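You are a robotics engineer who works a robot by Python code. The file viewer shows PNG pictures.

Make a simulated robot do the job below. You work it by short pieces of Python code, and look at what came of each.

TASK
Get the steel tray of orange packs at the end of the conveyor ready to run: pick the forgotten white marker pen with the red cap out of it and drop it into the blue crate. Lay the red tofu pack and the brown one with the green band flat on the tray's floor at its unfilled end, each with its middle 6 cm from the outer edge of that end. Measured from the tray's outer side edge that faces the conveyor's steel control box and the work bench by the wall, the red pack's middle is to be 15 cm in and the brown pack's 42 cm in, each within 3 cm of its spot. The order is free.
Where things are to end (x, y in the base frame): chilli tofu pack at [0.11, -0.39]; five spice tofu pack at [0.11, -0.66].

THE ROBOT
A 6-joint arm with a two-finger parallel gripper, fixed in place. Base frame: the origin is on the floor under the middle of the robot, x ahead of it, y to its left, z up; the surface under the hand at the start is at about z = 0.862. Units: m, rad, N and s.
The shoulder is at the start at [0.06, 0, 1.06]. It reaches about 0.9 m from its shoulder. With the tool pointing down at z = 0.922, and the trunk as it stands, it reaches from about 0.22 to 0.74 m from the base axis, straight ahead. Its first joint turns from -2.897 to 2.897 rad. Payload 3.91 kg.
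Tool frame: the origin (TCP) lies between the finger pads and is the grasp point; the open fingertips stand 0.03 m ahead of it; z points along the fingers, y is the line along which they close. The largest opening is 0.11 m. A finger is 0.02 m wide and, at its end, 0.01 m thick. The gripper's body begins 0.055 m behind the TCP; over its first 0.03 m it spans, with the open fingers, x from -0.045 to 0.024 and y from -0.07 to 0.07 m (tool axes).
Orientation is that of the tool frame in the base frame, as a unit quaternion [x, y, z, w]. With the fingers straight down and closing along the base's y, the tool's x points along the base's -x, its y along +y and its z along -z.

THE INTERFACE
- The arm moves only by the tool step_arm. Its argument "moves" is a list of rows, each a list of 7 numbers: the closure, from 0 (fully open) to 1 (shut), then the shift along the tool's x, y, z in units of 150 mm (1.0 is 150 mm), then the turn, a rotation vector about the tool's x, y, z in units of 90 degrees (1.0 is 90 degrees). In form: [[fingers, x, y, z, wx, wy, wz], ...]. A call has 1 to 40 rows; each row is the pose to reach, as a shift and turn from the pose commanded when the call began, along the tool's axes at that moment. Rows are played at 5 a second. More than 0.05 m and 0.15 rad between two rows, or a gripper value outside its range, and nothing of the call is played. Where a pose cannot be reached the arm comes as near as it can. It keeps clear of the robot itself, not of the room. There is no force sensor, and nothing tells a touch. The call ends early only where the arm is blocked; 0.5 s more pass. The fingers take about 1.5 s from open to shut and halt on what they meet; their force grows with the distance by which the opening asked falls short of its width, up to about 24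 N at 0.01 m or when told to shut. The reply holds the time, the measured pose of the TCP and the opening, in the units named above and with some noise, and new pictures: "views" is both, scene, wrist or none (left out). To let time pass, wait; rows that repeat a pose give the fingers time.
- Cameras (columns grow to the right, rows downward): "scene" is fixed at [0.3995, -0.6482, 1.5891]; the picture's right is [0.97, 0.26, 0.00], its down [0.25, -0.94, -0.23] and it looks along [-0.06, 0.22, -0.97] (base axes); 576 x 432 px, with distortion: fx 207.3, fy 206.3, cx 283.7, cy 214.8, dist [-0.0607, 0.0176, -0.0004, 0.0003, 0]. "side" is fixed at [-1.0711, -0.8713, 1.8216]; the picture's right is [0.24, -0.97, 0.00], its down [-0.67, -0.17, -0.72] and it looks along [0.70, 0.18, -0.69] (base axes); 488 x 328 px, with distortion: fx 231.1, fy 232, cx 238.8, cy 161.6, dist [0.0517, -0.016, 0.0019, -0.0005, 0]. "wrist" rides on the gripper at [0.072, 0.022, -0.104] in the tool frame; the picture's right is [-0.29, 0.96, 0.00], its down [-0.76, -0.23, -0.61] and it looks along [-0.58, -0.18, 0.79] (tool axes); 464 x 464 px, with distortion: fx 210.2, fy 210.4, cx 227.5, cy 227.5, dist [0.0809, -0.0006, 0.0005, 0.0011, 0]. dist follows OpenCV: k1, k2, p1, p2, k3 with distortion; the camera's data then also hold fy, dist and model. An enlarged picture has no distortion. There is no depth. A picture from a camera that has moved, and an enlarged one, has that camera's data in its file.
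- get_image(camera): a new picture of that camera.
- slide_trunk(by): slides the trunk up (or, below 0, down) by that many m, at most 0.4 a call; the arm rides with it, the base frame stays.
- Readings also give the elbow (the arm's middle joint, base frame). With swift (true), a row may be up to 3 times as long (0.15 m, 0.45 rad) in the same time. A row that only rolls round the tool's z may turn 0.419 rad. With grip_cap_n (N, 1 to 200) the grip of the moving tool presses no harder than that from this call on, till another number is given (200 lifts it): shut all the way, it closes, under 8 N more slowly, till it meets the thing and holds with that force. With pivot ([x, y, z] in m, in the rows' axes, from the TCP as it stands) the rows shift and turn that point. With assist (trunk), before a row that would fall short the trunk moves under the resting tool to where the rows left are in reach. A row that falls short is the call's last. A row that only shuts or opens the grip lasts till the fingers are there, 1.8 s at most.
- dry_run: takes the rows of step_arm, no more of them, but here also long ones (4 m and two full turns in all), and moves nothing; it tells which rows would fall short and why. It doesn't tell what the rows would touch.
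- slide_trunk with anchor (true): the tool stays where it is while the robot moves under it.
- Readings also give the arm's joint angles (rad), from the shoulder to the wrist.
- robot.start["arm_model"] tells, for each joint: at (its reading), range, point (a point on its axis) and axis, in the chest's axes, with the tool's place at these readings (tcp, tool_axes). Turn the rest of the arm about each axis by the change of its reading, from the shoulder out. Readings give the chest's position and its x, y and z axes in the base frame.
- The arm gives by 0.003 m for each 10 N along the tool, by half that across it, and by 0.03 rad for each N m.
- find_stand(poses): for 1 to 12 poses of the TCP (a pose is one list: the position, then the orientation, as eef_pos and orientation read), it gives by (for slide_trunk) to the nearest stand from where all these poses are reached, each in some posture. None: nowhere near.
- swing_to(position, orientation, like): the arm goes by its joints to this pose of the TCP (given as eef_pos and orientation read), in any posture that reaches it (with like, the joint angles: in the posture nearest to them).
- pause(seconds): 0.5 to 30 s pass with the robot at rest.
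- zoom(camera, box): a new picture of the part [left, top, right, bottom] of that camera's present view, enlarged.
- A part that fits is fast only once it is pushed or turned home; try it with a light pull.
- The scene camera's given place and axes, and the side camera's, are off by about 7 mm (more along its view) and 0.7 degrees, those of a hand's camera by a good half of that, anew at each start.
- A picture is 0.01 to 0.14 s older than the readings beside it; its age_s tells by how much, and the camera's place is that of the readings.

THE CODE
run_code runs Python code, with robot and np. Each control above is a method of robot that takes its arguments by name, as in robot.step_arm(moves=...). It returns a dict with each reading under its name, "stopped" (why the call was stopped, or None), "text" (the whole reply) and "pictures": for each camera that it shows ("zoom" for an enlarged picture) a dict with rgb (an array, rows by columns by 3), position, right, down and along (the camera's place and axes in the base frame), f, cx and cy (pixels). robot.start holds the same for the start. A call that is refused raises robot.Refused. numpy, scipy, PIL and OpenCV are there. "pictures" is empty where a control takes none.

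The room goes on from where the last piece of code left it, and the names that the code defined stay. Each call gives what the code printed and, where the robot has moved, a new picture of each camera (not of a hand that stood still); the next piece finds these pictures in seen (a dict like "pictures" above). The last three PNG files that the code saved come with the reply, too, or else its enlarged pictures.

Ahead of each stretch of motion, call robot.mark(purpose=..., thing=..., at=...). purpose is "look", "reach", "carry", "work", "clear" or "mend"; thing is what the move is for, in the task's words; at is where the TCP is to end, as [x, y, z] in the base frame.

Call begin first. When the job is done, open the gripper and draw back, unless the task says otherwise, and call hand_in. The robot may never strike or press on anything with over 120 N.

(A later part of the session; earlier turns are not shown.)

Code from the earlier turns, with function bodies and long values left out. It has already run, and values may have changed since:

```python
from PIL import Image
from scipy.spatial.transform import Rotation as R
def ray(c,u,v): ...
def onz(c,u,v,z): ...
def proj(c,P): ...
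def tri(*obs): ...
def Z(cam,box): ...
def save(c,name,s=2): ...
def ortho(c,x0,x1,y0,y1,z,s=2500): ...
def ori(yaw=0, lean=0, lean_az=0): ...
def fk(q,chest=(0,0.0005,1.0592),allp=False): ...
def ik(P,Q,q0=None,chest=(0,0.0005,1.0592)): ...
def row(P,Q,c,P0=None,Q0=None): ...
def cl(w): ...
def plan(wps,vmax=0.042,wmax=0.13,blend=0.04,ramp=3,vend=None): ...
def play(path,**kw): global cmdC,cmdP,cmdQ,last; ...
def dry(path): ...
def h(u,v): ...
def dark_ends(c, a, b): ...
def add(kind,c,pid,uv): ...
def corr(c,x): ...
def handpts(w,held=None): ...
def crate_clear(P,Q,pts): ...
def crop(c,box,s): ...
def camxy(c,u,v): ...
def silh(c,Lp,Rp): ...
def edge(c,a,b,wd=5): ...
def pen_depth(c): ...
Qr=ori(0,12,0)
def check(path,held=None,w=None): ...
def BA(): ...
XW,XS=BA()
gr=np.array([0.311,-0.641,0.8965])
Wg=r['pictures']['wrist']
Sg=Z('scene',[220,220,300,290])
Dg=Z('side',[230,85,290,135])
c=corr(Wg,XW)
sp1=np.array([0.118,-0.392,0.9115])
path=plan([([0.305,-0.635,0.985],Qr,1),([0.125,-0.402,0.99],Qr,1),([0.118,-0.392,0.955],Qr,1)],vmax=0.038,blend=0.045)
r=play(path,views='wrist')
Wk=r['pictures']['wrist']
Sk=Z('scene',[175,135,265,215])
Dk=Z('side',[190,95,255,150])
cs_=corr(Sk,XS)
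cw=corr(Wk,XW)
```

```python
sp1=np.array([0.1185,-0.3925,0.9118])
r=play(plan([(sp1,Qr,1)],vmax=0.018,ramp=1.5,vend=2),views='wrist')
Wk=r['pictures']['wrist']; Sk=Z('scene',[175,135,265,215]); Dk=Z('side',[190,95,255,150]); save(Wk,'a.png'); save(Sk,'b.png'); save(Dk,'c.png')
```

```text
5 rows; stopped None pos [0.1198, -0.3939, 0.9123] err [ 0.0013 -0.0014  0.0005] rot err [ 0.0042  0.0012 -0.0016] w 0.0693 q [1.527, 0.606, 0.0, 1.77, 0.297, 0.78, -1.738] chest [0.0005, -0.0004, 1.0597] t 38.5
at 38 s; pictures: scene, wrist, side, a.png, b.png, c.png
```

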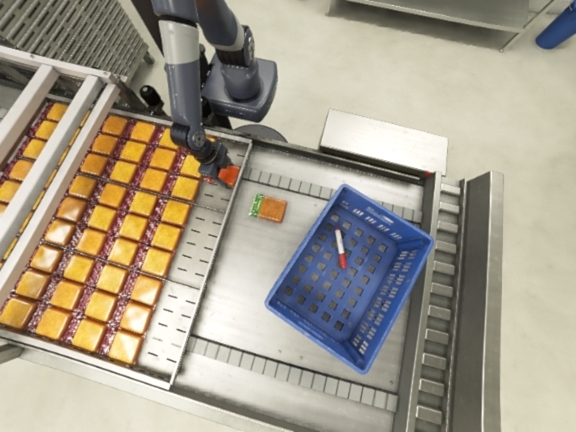

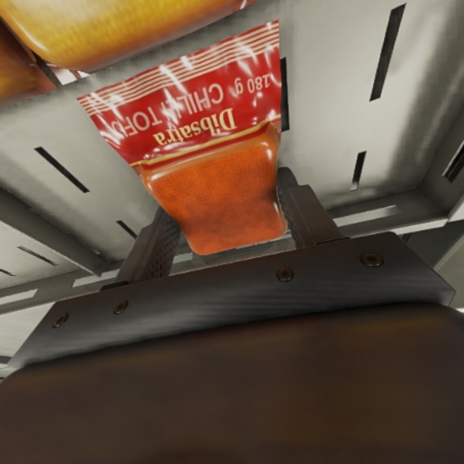

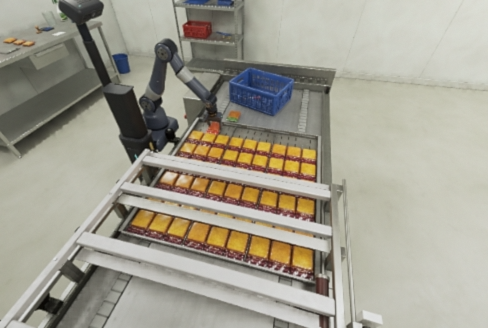

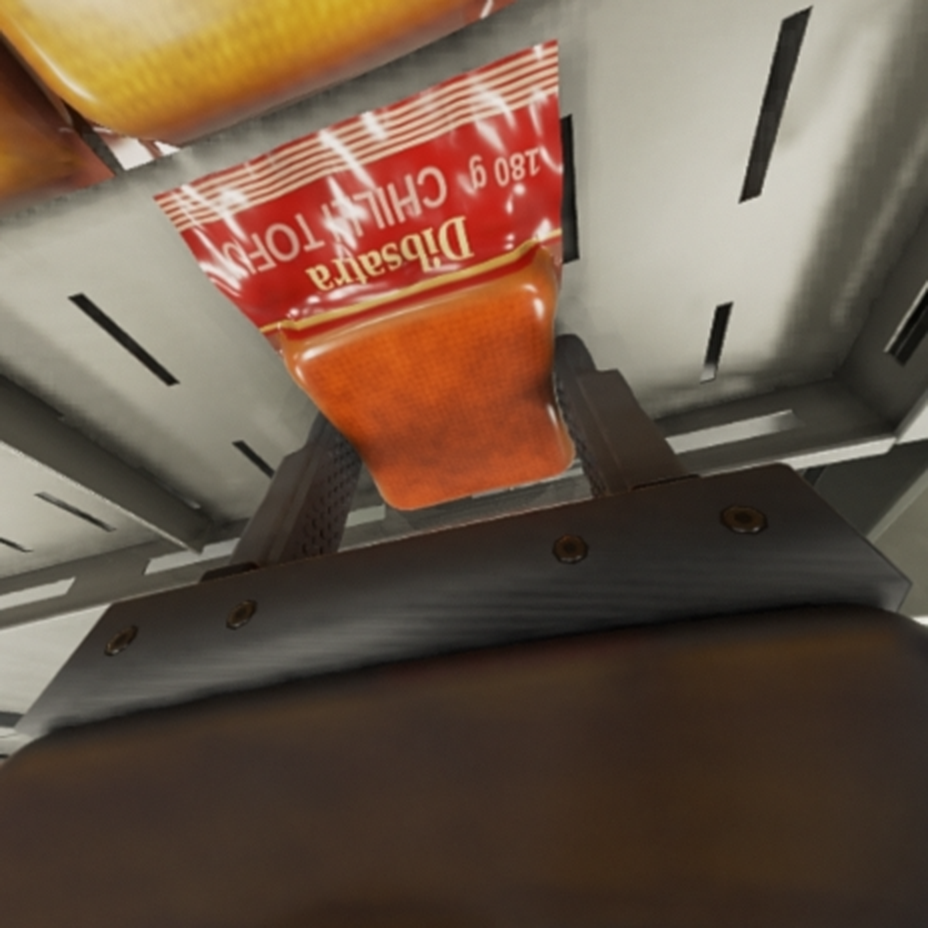

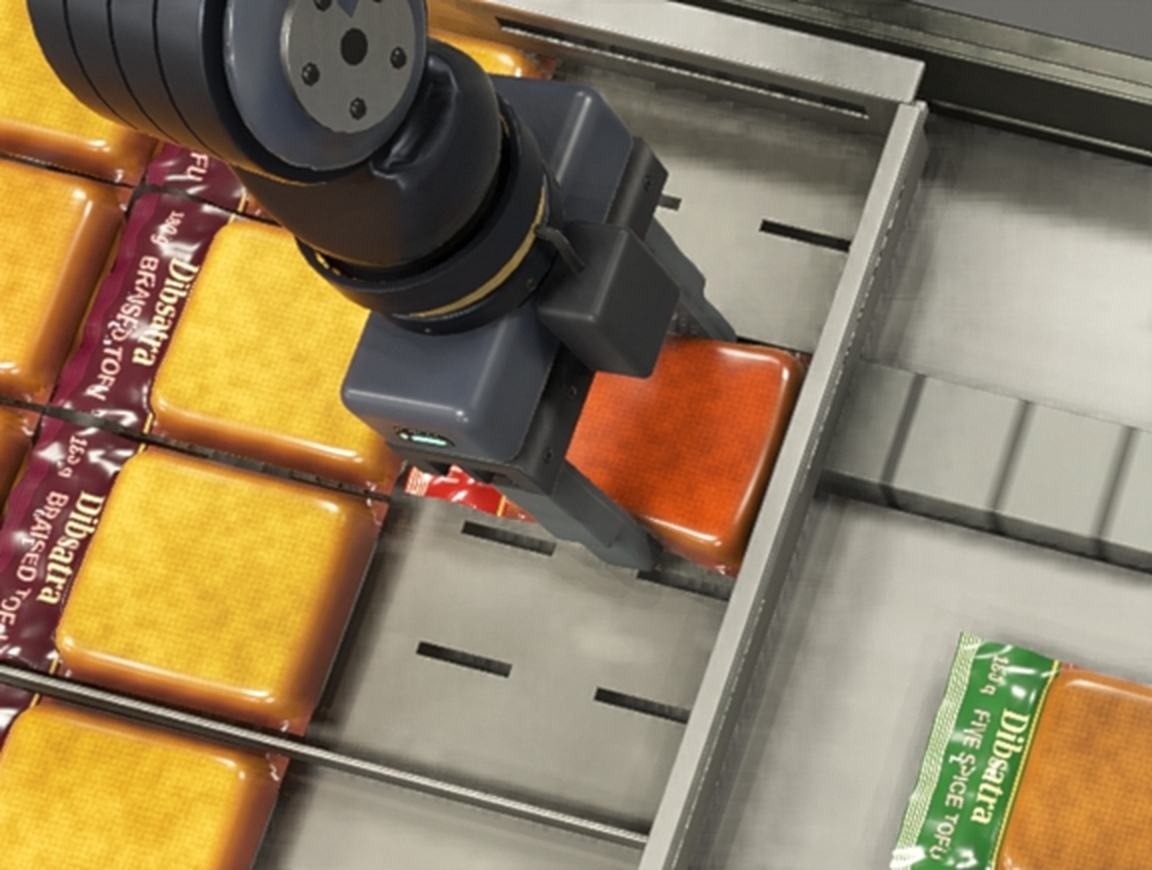

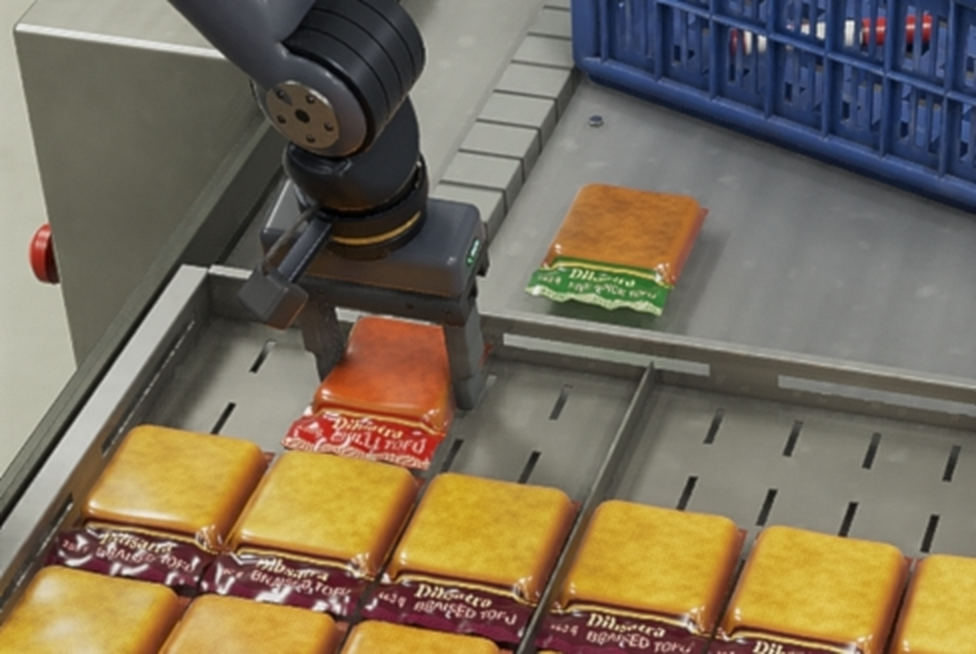

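```python
robot.mark(purpose='clear',thing='red tofu pack',at=[0.1185,-0.3925,0.98])
r=play([(sp1,Qr,0.0)],views='wrist'); save(r['pictures']['wrist'],'a.png',1)
assert r['gripper_width']>0.1
robot.mark(purpose='reach',thing='brown tofu pack with the green band',at=[0.3115,-0.471,0.8965])
path=plan([([0.1185,-0.3925,0.985],Qr,0),([0.30,-0.468,0.985],Qr,0),([0.307,-0.471,0.955],Qr,0)],vmax=0.04,blend=0.04)
check(path)
r=play(path,views='wrist')
Wb=r['pictures']['wrist']; Wb1=Z('wrist',[60,0,400,340]); save(Wb1,'b.png')
Image.fromarray(ortho(corr(Wb1,XW),0.21,0.40,-0.55,-0.36,0.876,4500)).save('c.png')
```

```text
1 rows; stopped None pos [0.119, -0.3923, 0.9116] err [ 0.0005  0.0002 -0.0002] rot err [ 0.     -0.0008  0.    ] w 0.1097 q [1.527, 0.607, 0.0, 1.775, 0.3, 0.773, -1.742] chest [0.0004, -0.0004, 1.0596] t 39.2
clear 0.105 at 10 ik err 0.0 elbow 1.293 11
11 rows; stopped None pos [0.309, -0.4706, 0.9538] err [ 0.002   0.0004 -0.0012] rot err [0.     0.0012 0.    ] w 0.1097 q [1.159, 0.771, 0.0, 1.297, 0.227, 0.998, -1.272] chest [0.0009, -0.0005, 1.0596] t 41.9
at 42 s; pictures: scene, wrist, side, a.png, b.png, c.png
```

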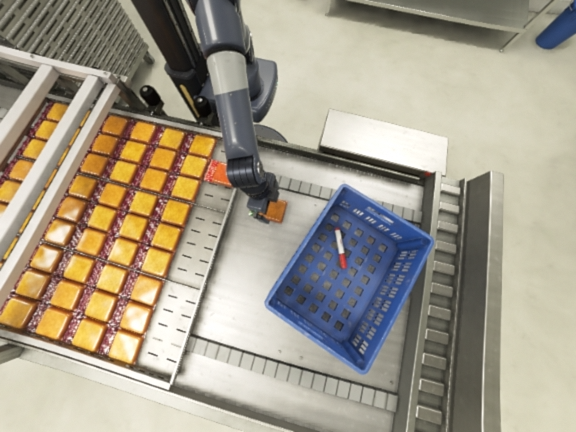

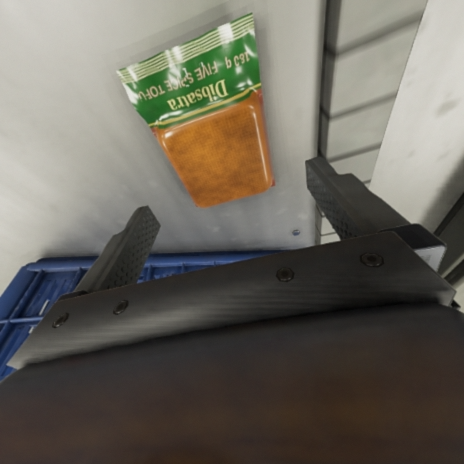

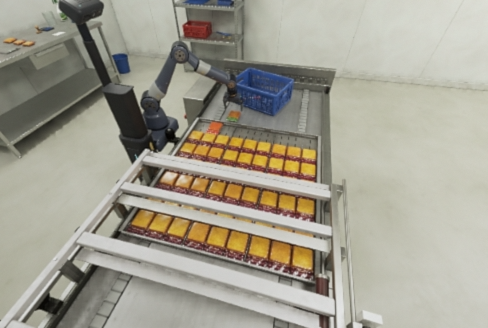

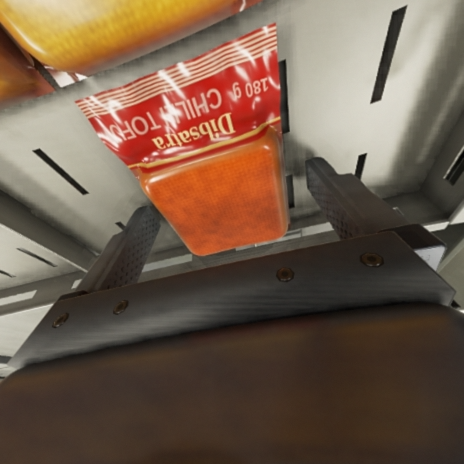

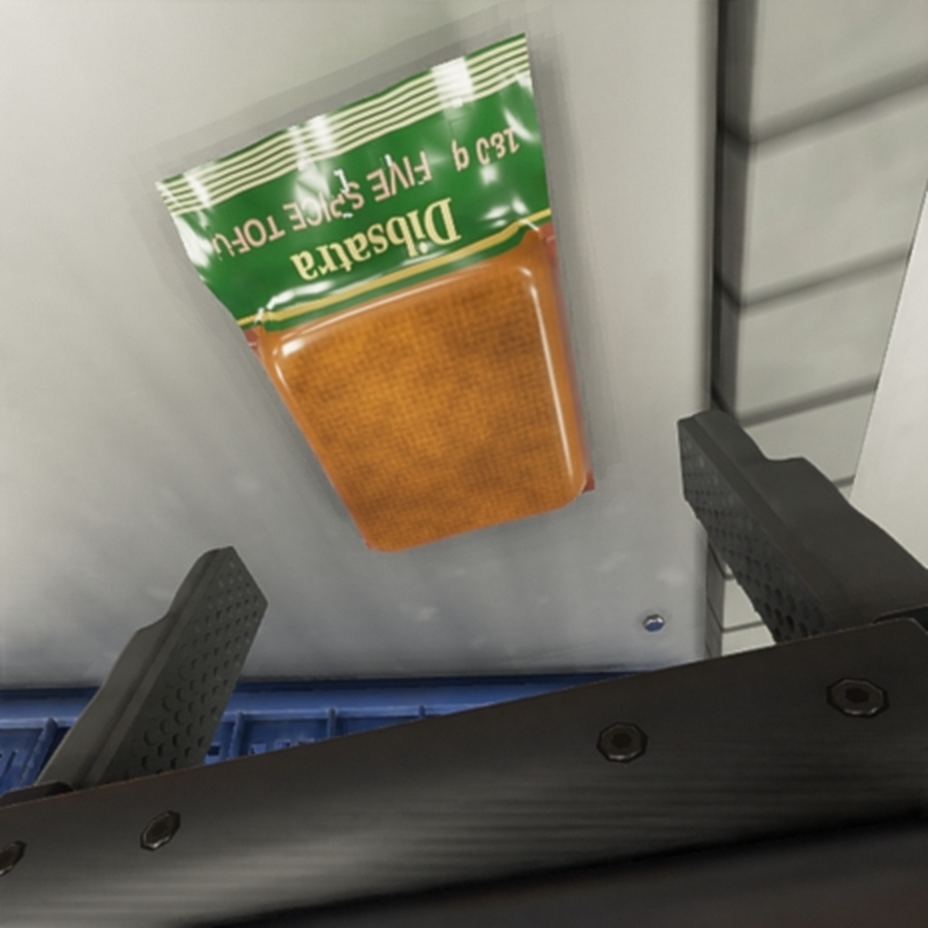

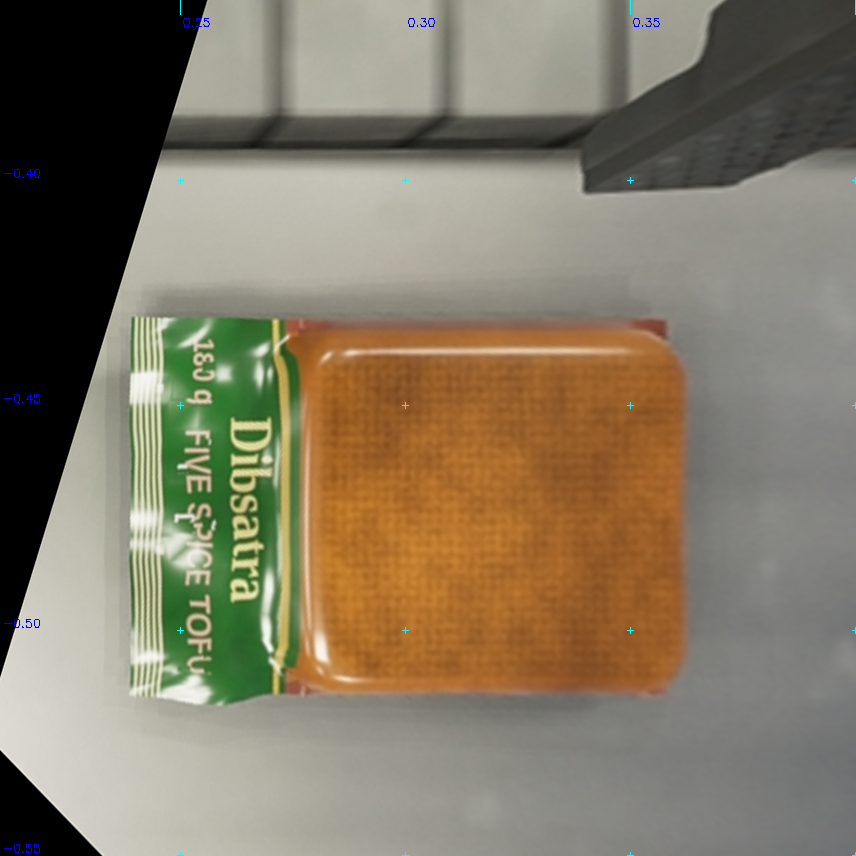

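```python
gb=np.array([0.3103,-0.4725,0.8962])
path=plan([(gb,Qr,0)],vmax=0.026,ramp=1.5,vend=2.5)
path.append((gb,Qr,1.0))
r=play(path,views='wrist',grip_cap_n=9)
Wg2=r['pictures']['wrist']; save(Wg2,'a.png')
```

```text
6 rows; stopped None pos [0.3117, -0.4734, 0.8939] err [ 0.0014 -0.0009 -0.0023] rot err [-0.0018 -0.0008 -0.0022] w 0.0738 q [1.154, 0.876, 0.0, 1.318, 0.248, 0.873, -1.306] chest [0.0009, -0.0006, 1.0597] t 46.7
at 47 s; pictures: scene, wrist, side, a.png
```

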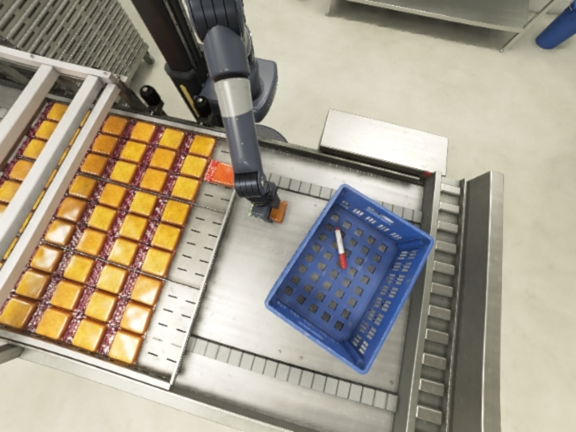

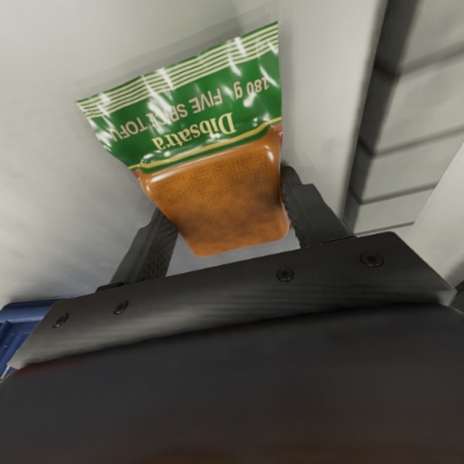

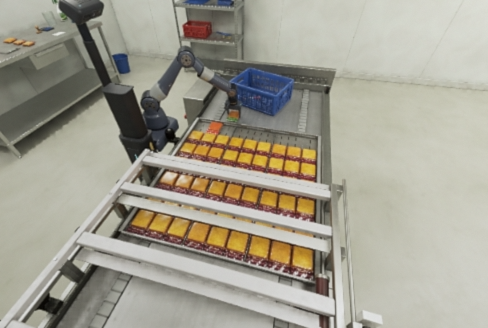

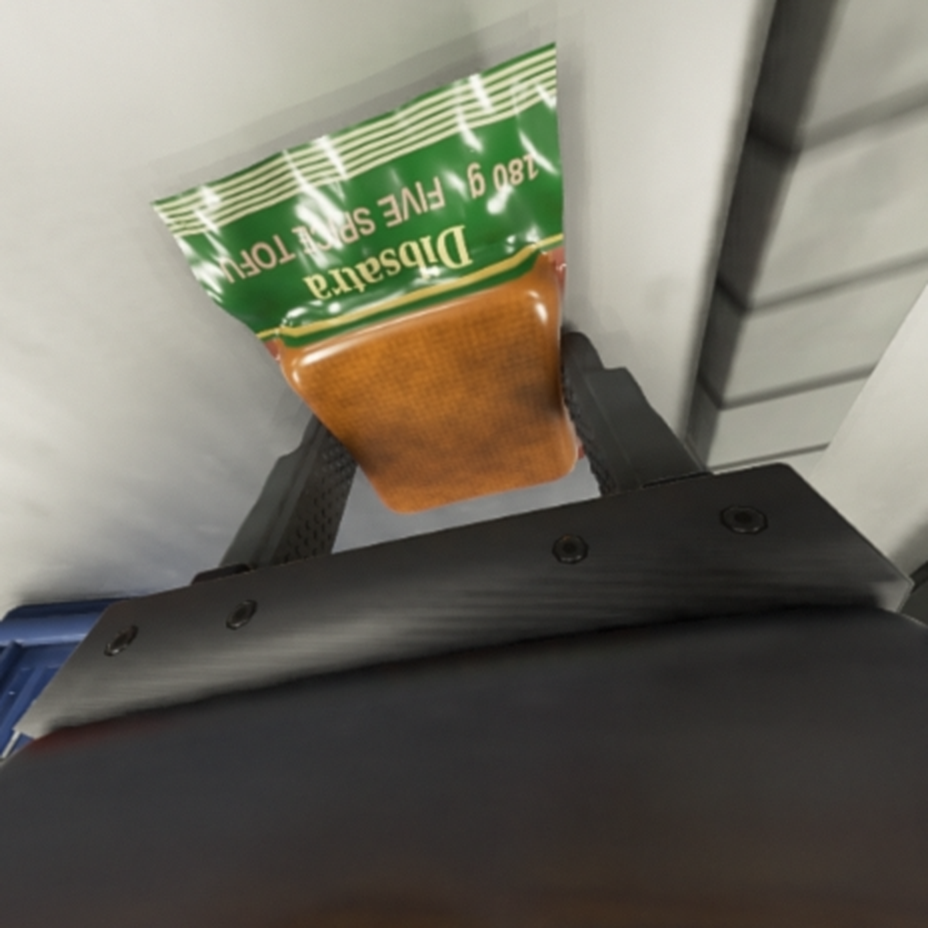

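```python
sp2=np.array([0.1185,-0.6625,0.9115])
path=plan([([0.306,-0.477,0.985],Qr,1),([0.126,-0.654,0.99],Qr,1),([0.1185,-0.6625,0.955],Qr,1)],vmax=0.036,blend=0.045)
check(path,w=0.074)
robot.mark(purpose='carry',thing='brown tofu pack with the green band',at=sp2.tolist())
r=play(path,views='wrist')
Wk2=r['pictures']['wrist']; Sk2=Z('scene',[140,210,240,300]); Dk2=Z('side',[225,95,295,155]); save(Wk2,'a.png'); save(Sk2,'b.png'); save(Dk2,'c.png')
```

```text
clear 0.102 at 0 ik err 0.0 elbow 0.438 14
14 rows; stopped None pos [0.1191, -0.664, 0.9535] err [ 0.0006 -0.0015 -0.0015] rot err [ 0.0018 -0.001   0.0022] w 0.073 q [1.548, 1.213, 0.0, 0.447, 0.213, 1.478, -1.569] chest [0.0002, -0.0015, 1.0612] t 50.1
at 50 s; pictures: scene, wrist, side, a.png, b.png, c.png
```

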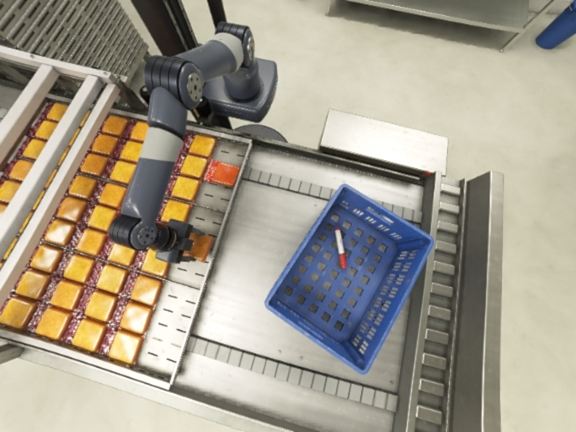

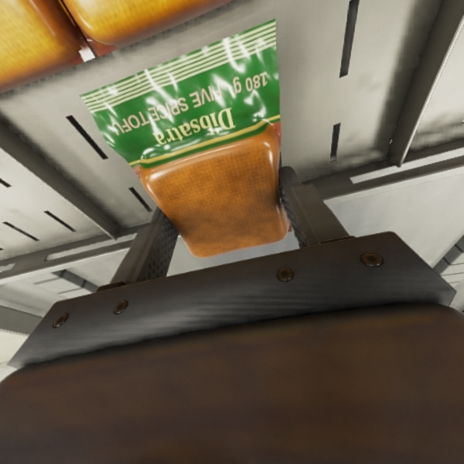

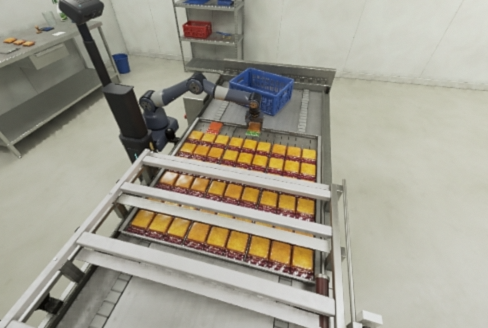

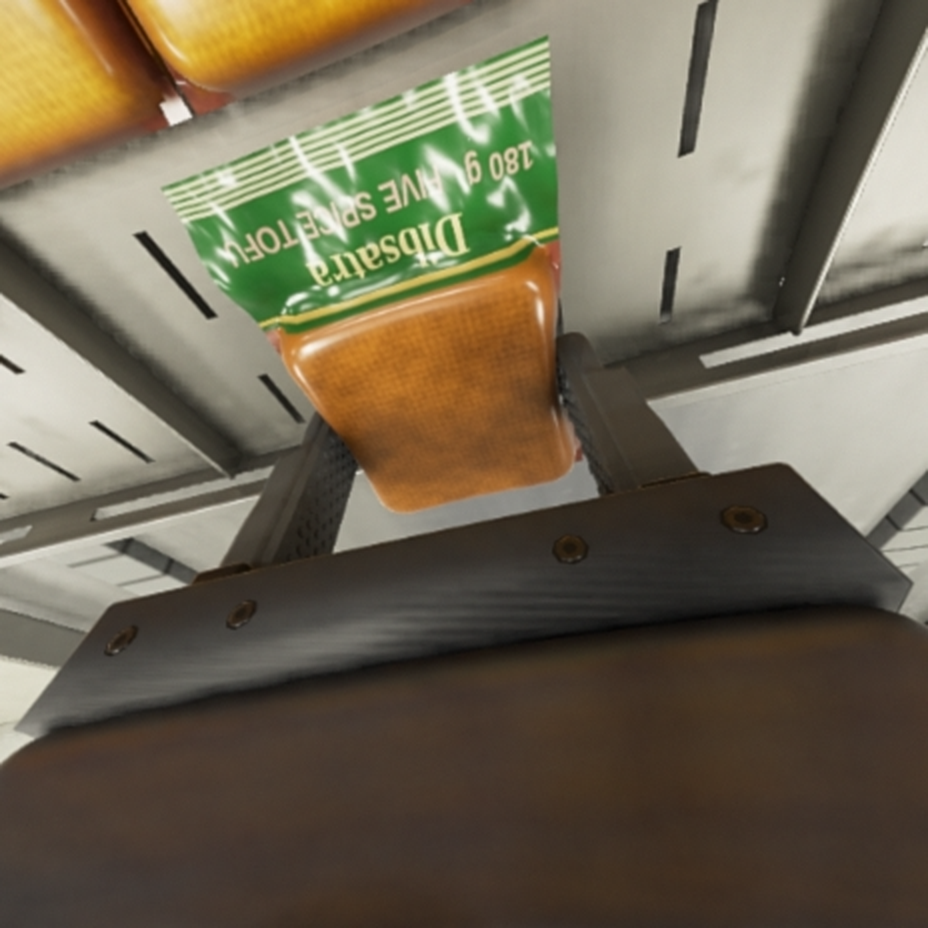

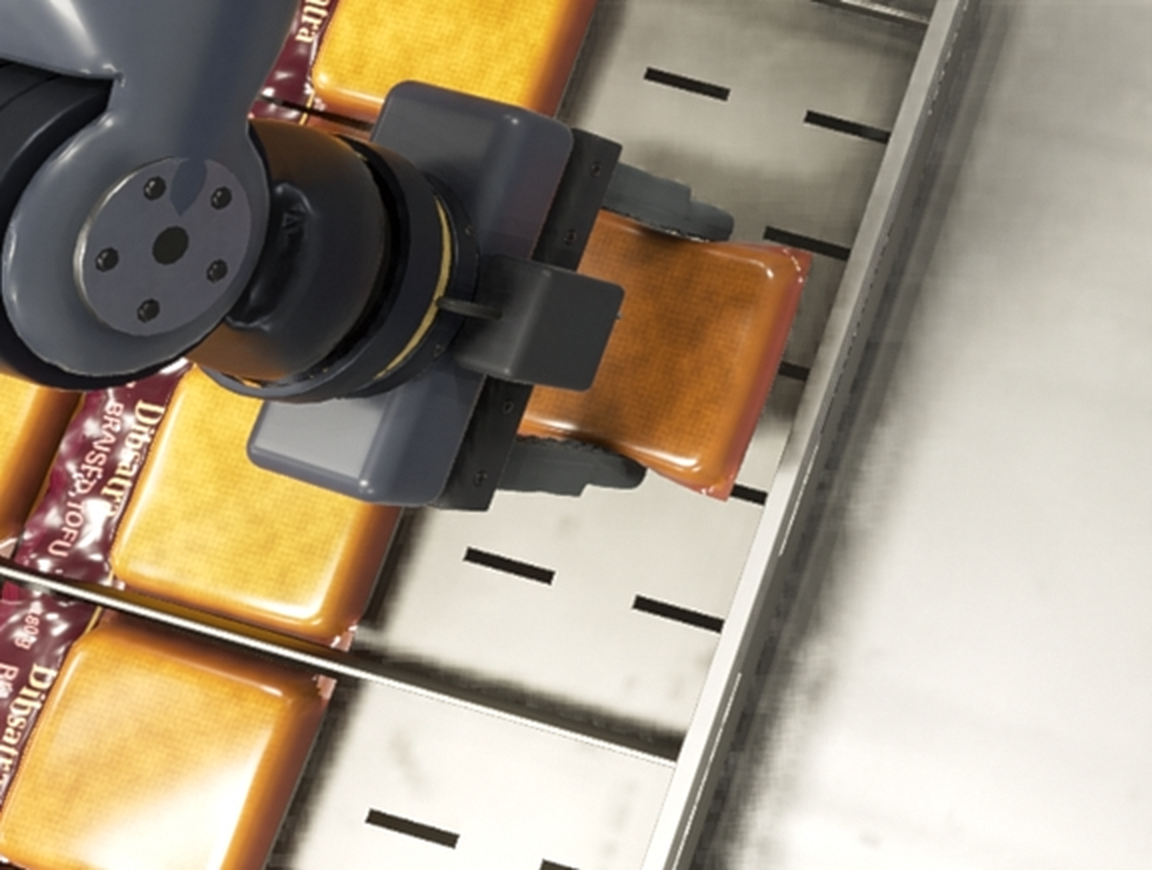

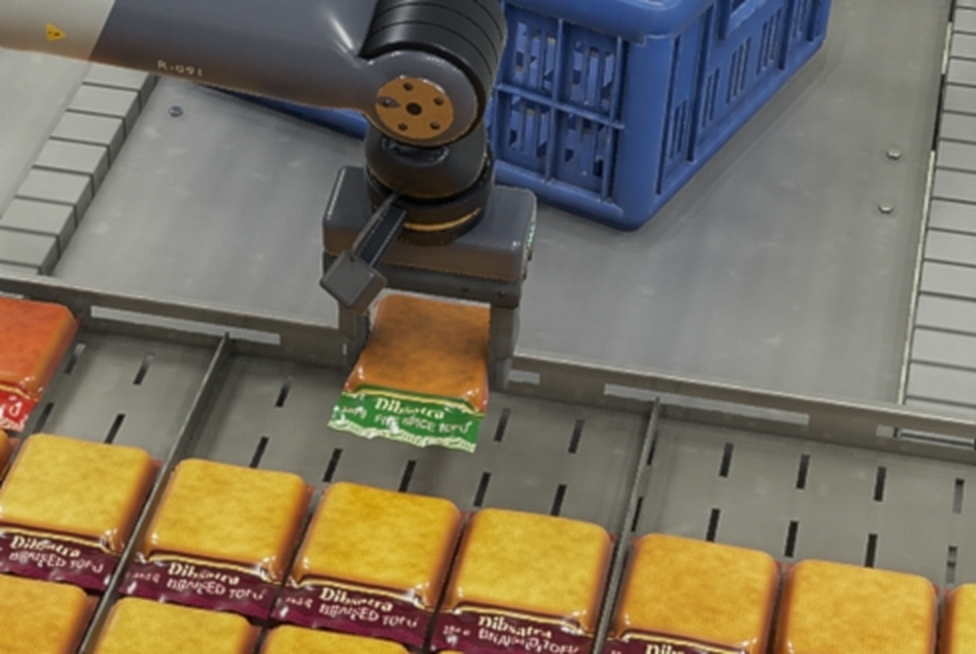

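```python
cs_=corr(Sk2,XS); cw=corr(Wk2,XW)
band=[onz(cw,*h(161,187),0.931),onz(cw,*h(548,36),0.931)]; end=[onz(cs_,*h(812,253),0.931),onz(cs_,*h(726,500),0.931)]
rim=[onz(cs_,*h(848,253),0.910),onz(cs_,*h(765,500),0.910)]; org=[onz(cw,*h(191,119),0.8915),onz(cw,*h(470,2),0.8915)]
for n,v in dict(band=band,end=end,rim=rim,org=org).items(): print(n,np.round(v,4).tolist())
g1=min(p[0] for p in rim)-max(p[0] for p in end); g2=min(p[0] for p in band)-max(p[0] for p in org); print('gaps',g1,g2)
assert g1>0.002 and g2>0.002
sp2=np.array([0.1185+(g1-g2)/2,-0.6625,0.9115])
r=play(plan([(sp2,Qr,1)],vmax=0.018,ramp=1.5,vend=2),views='wrist')
Wk2=r['pictures']['wrist']; Sk2=Z('scene',[140,210,240,300]); Dk2=Z('side',[225,95,295,155]); save(Wk2,'a.png'); save(Sk2,'b.png'); save(Dk2,'c.png')
```

```text
band [[0.0434, -0.7025, 0.931], [0.0444, -0.6212, 0.931]]
end [[0.1634, -0.6203, 0.931], [0.1628, -0.7045, 0.931]]
rim [[0.1681, -0.6164, 0.91], [0.168, -0.7032, 0.91]]
org [[0.0398, -0.7063, 0.8915], [0.0406, -0.6311, 0.8915]]
gaps 0.004592257601199634 0.0028574323848708713
5 rows; stopped None pos [0.1203, -0.6634, 0.9105] err [ 0.0009 -0.0009 -0.001 ] rot err [ 0.004  -0.001   0.0004] w 0.073 q [1.545, 1.26, 0.0, 0.483, 0.215, 1.398, -1.583] chest [0.0003, -0.0014, 1.0613] t 51.8
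at 52 s; pictures: scene, wrist, side, a.png, b.png, c.png
```

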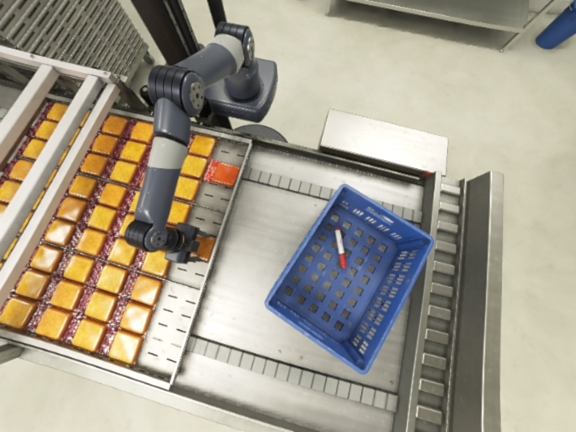

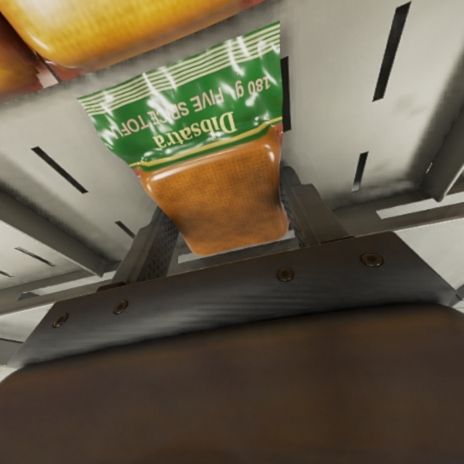

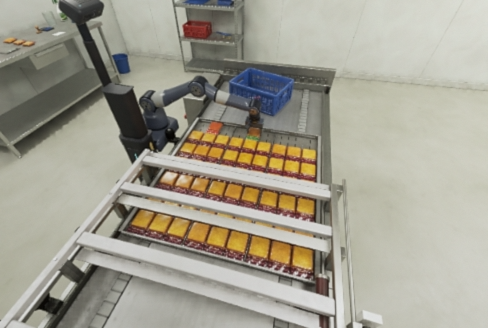

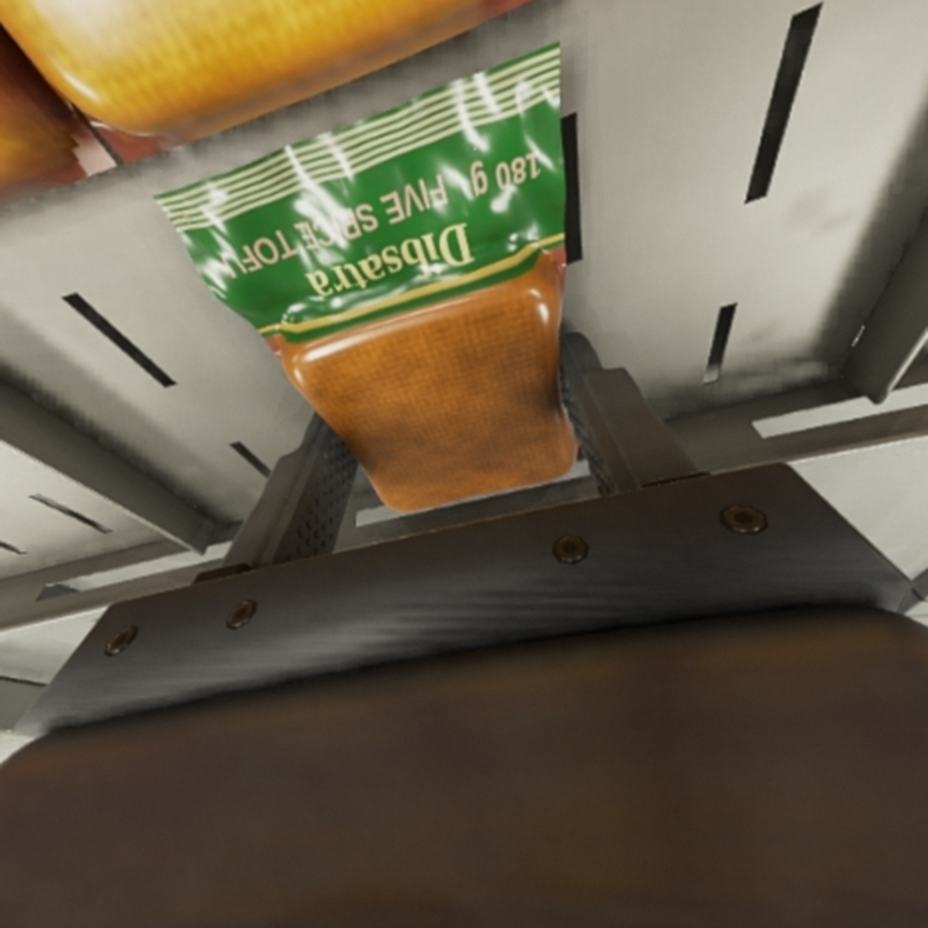

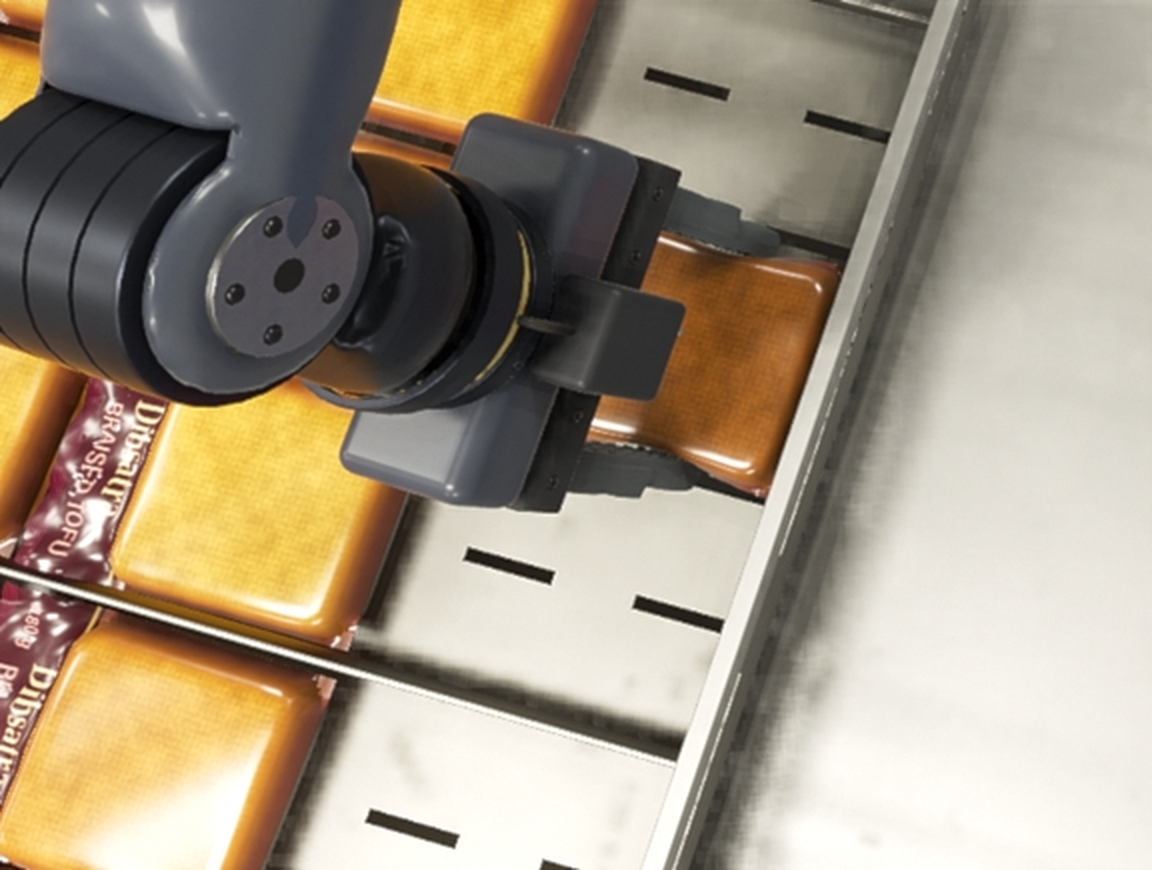

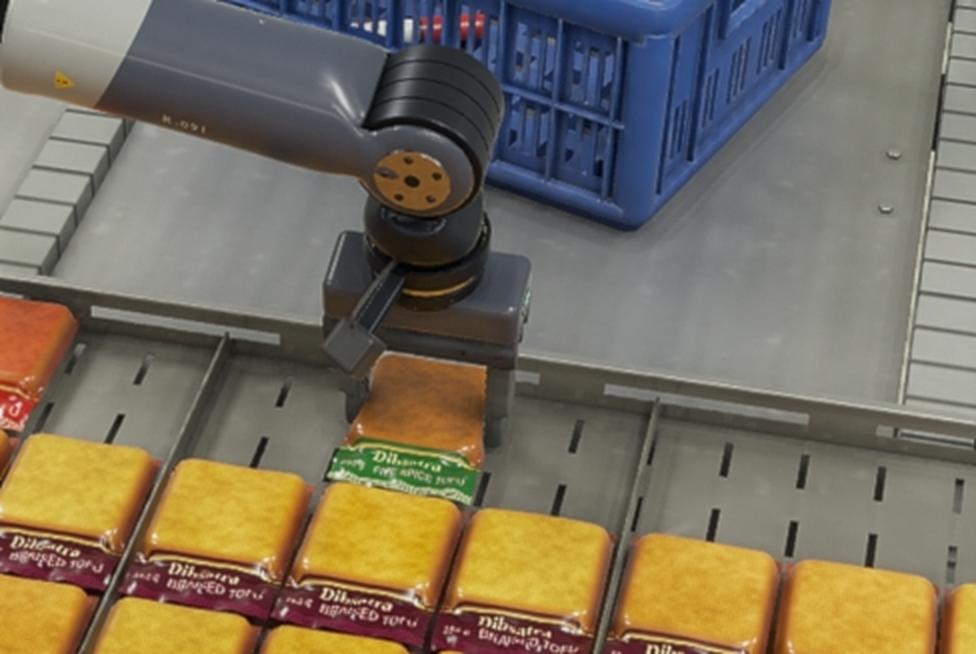

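```python
endp=[0.07,-0.52,1.14]
robot.mark(purpose='clear',thing='brown tofu pack with the green band',at=endp)
r=play([(sp2,Qr,0.0)],views='none')
assert r['gripper_width']>0.1
path=plan([([sp2[0],sp2[1],0.995],Qr,0),(endp,Qr,0)],vmax=0.04,blend=0.04)
check(path)
r=play(path,views='both')
Sf=Z('scene',[160,125,270,295]); Df=Z('side',[185,60,325,160]); save(Df,'a.png')
cs_=corr(Sf,XS)
Image.fromarray(ortho(cs_,-0.05,0.25,-0.80,-0.22,0.892,2000)).save('b.png')
A=robot.start['pictures']['scene']['rgb'].astype(float); B=r['pictures']['scene']['rgb'].astype(float)
Image.fromarray(np.clip(abs(A-B)*3,0,255).astype('u1')).resize((1152,864)).save('c.png')
```

```text
1 rows; stopped None pos [0.1203, -0.6628, 0.9094] err [ 0.0009 -0.0003 -0.0021] rot err [ 0.0058 -0.003   0.0026] w 0.1097 q [1.545, 1.262, 0.0, 0.485, 0.215, 1.398, -1.585] chest [0.0002, -0.0015, 1.0612] t 52.8
clear 0.226 at 0 ik err 0.0 elbow 0.427 11
11 rows; stopped None pos [0.0704, -0.5199, 1.1394] err [ 0.0004  0.0001 -0.0006] rot err [ 0.0038 -0.003   0.0024] w 0.1097 q [1.63, 0.618, 0.0, 0.965, 0.211, 1.574, -1.632] chest [-0.0019, -0.0003, 1.0599] t 55.5
at 55 s; pictures: scene, wrist, side, a.png, b.png, c.png
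```

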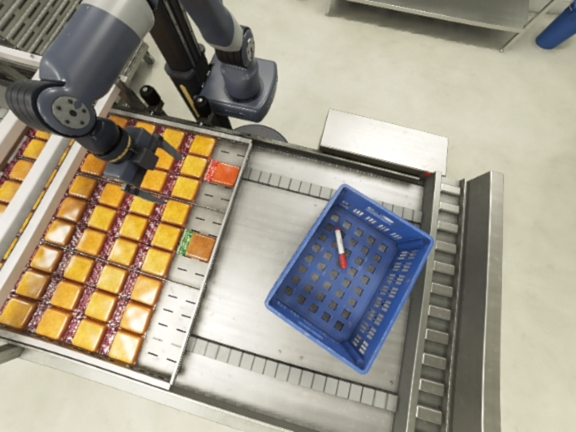

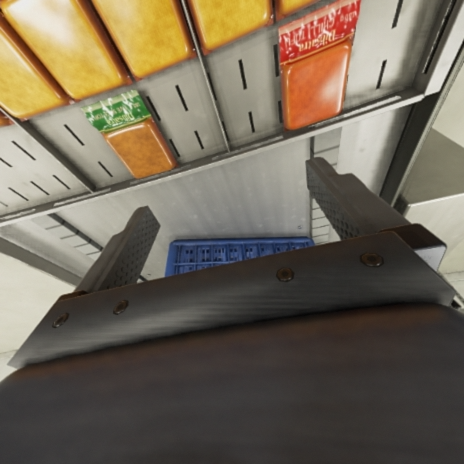

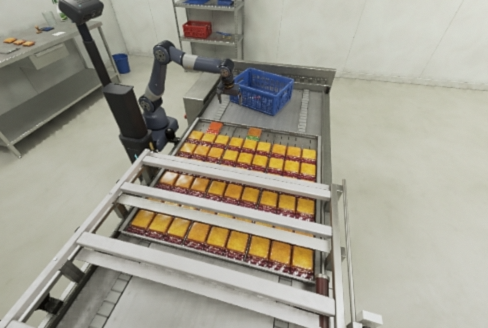

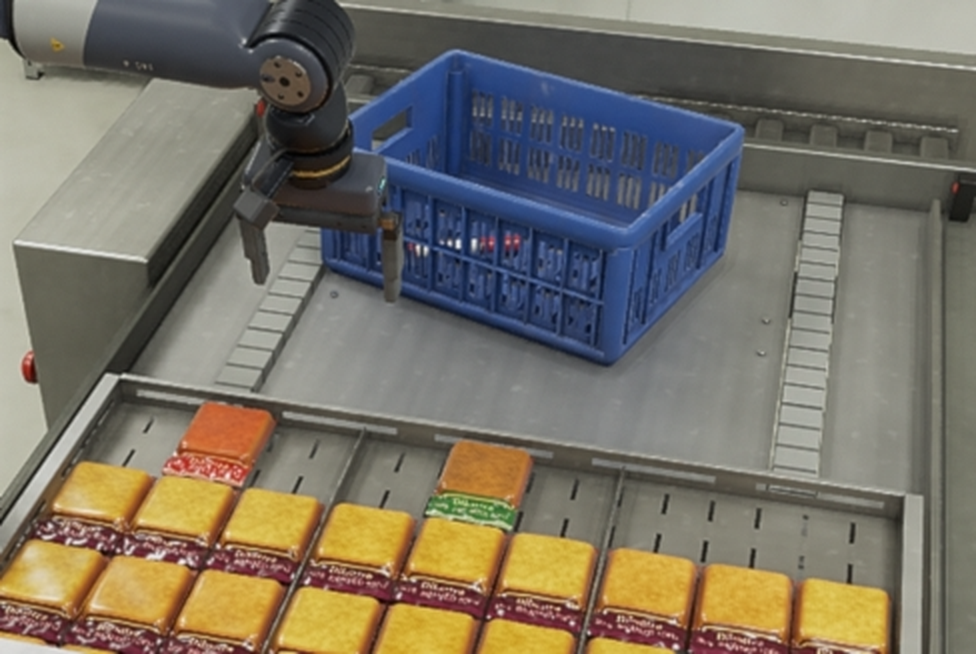

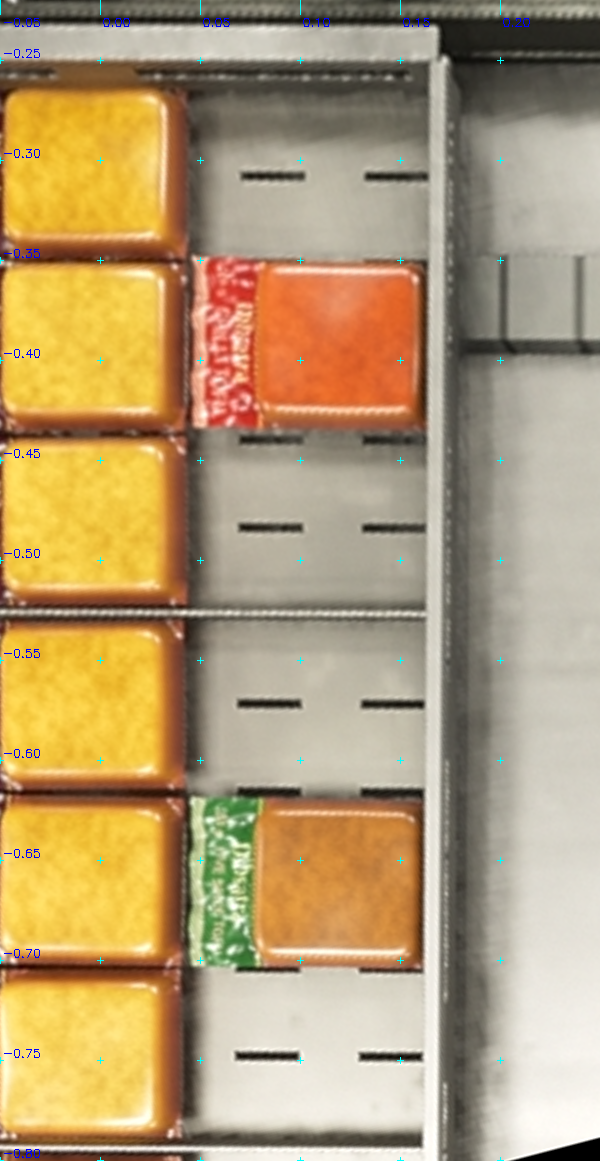

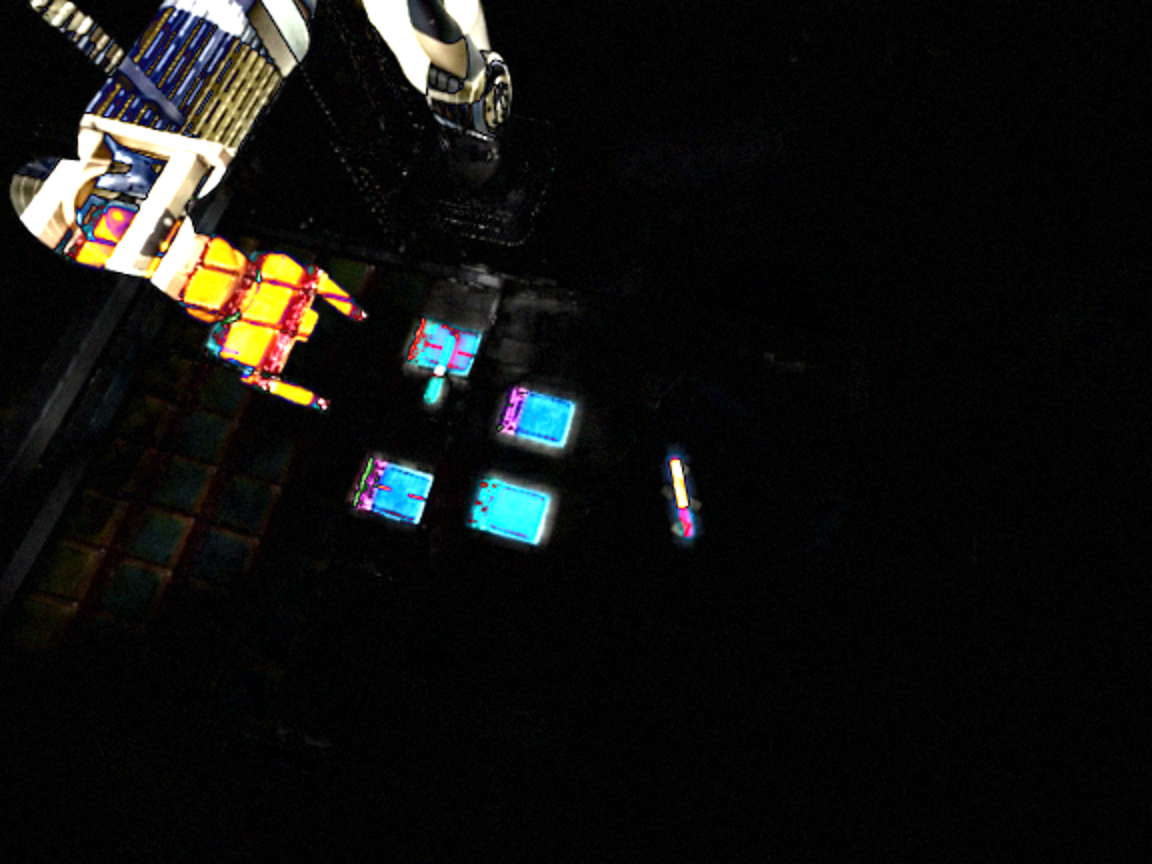

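Request:
hand_in()

```text
Handed in.
```

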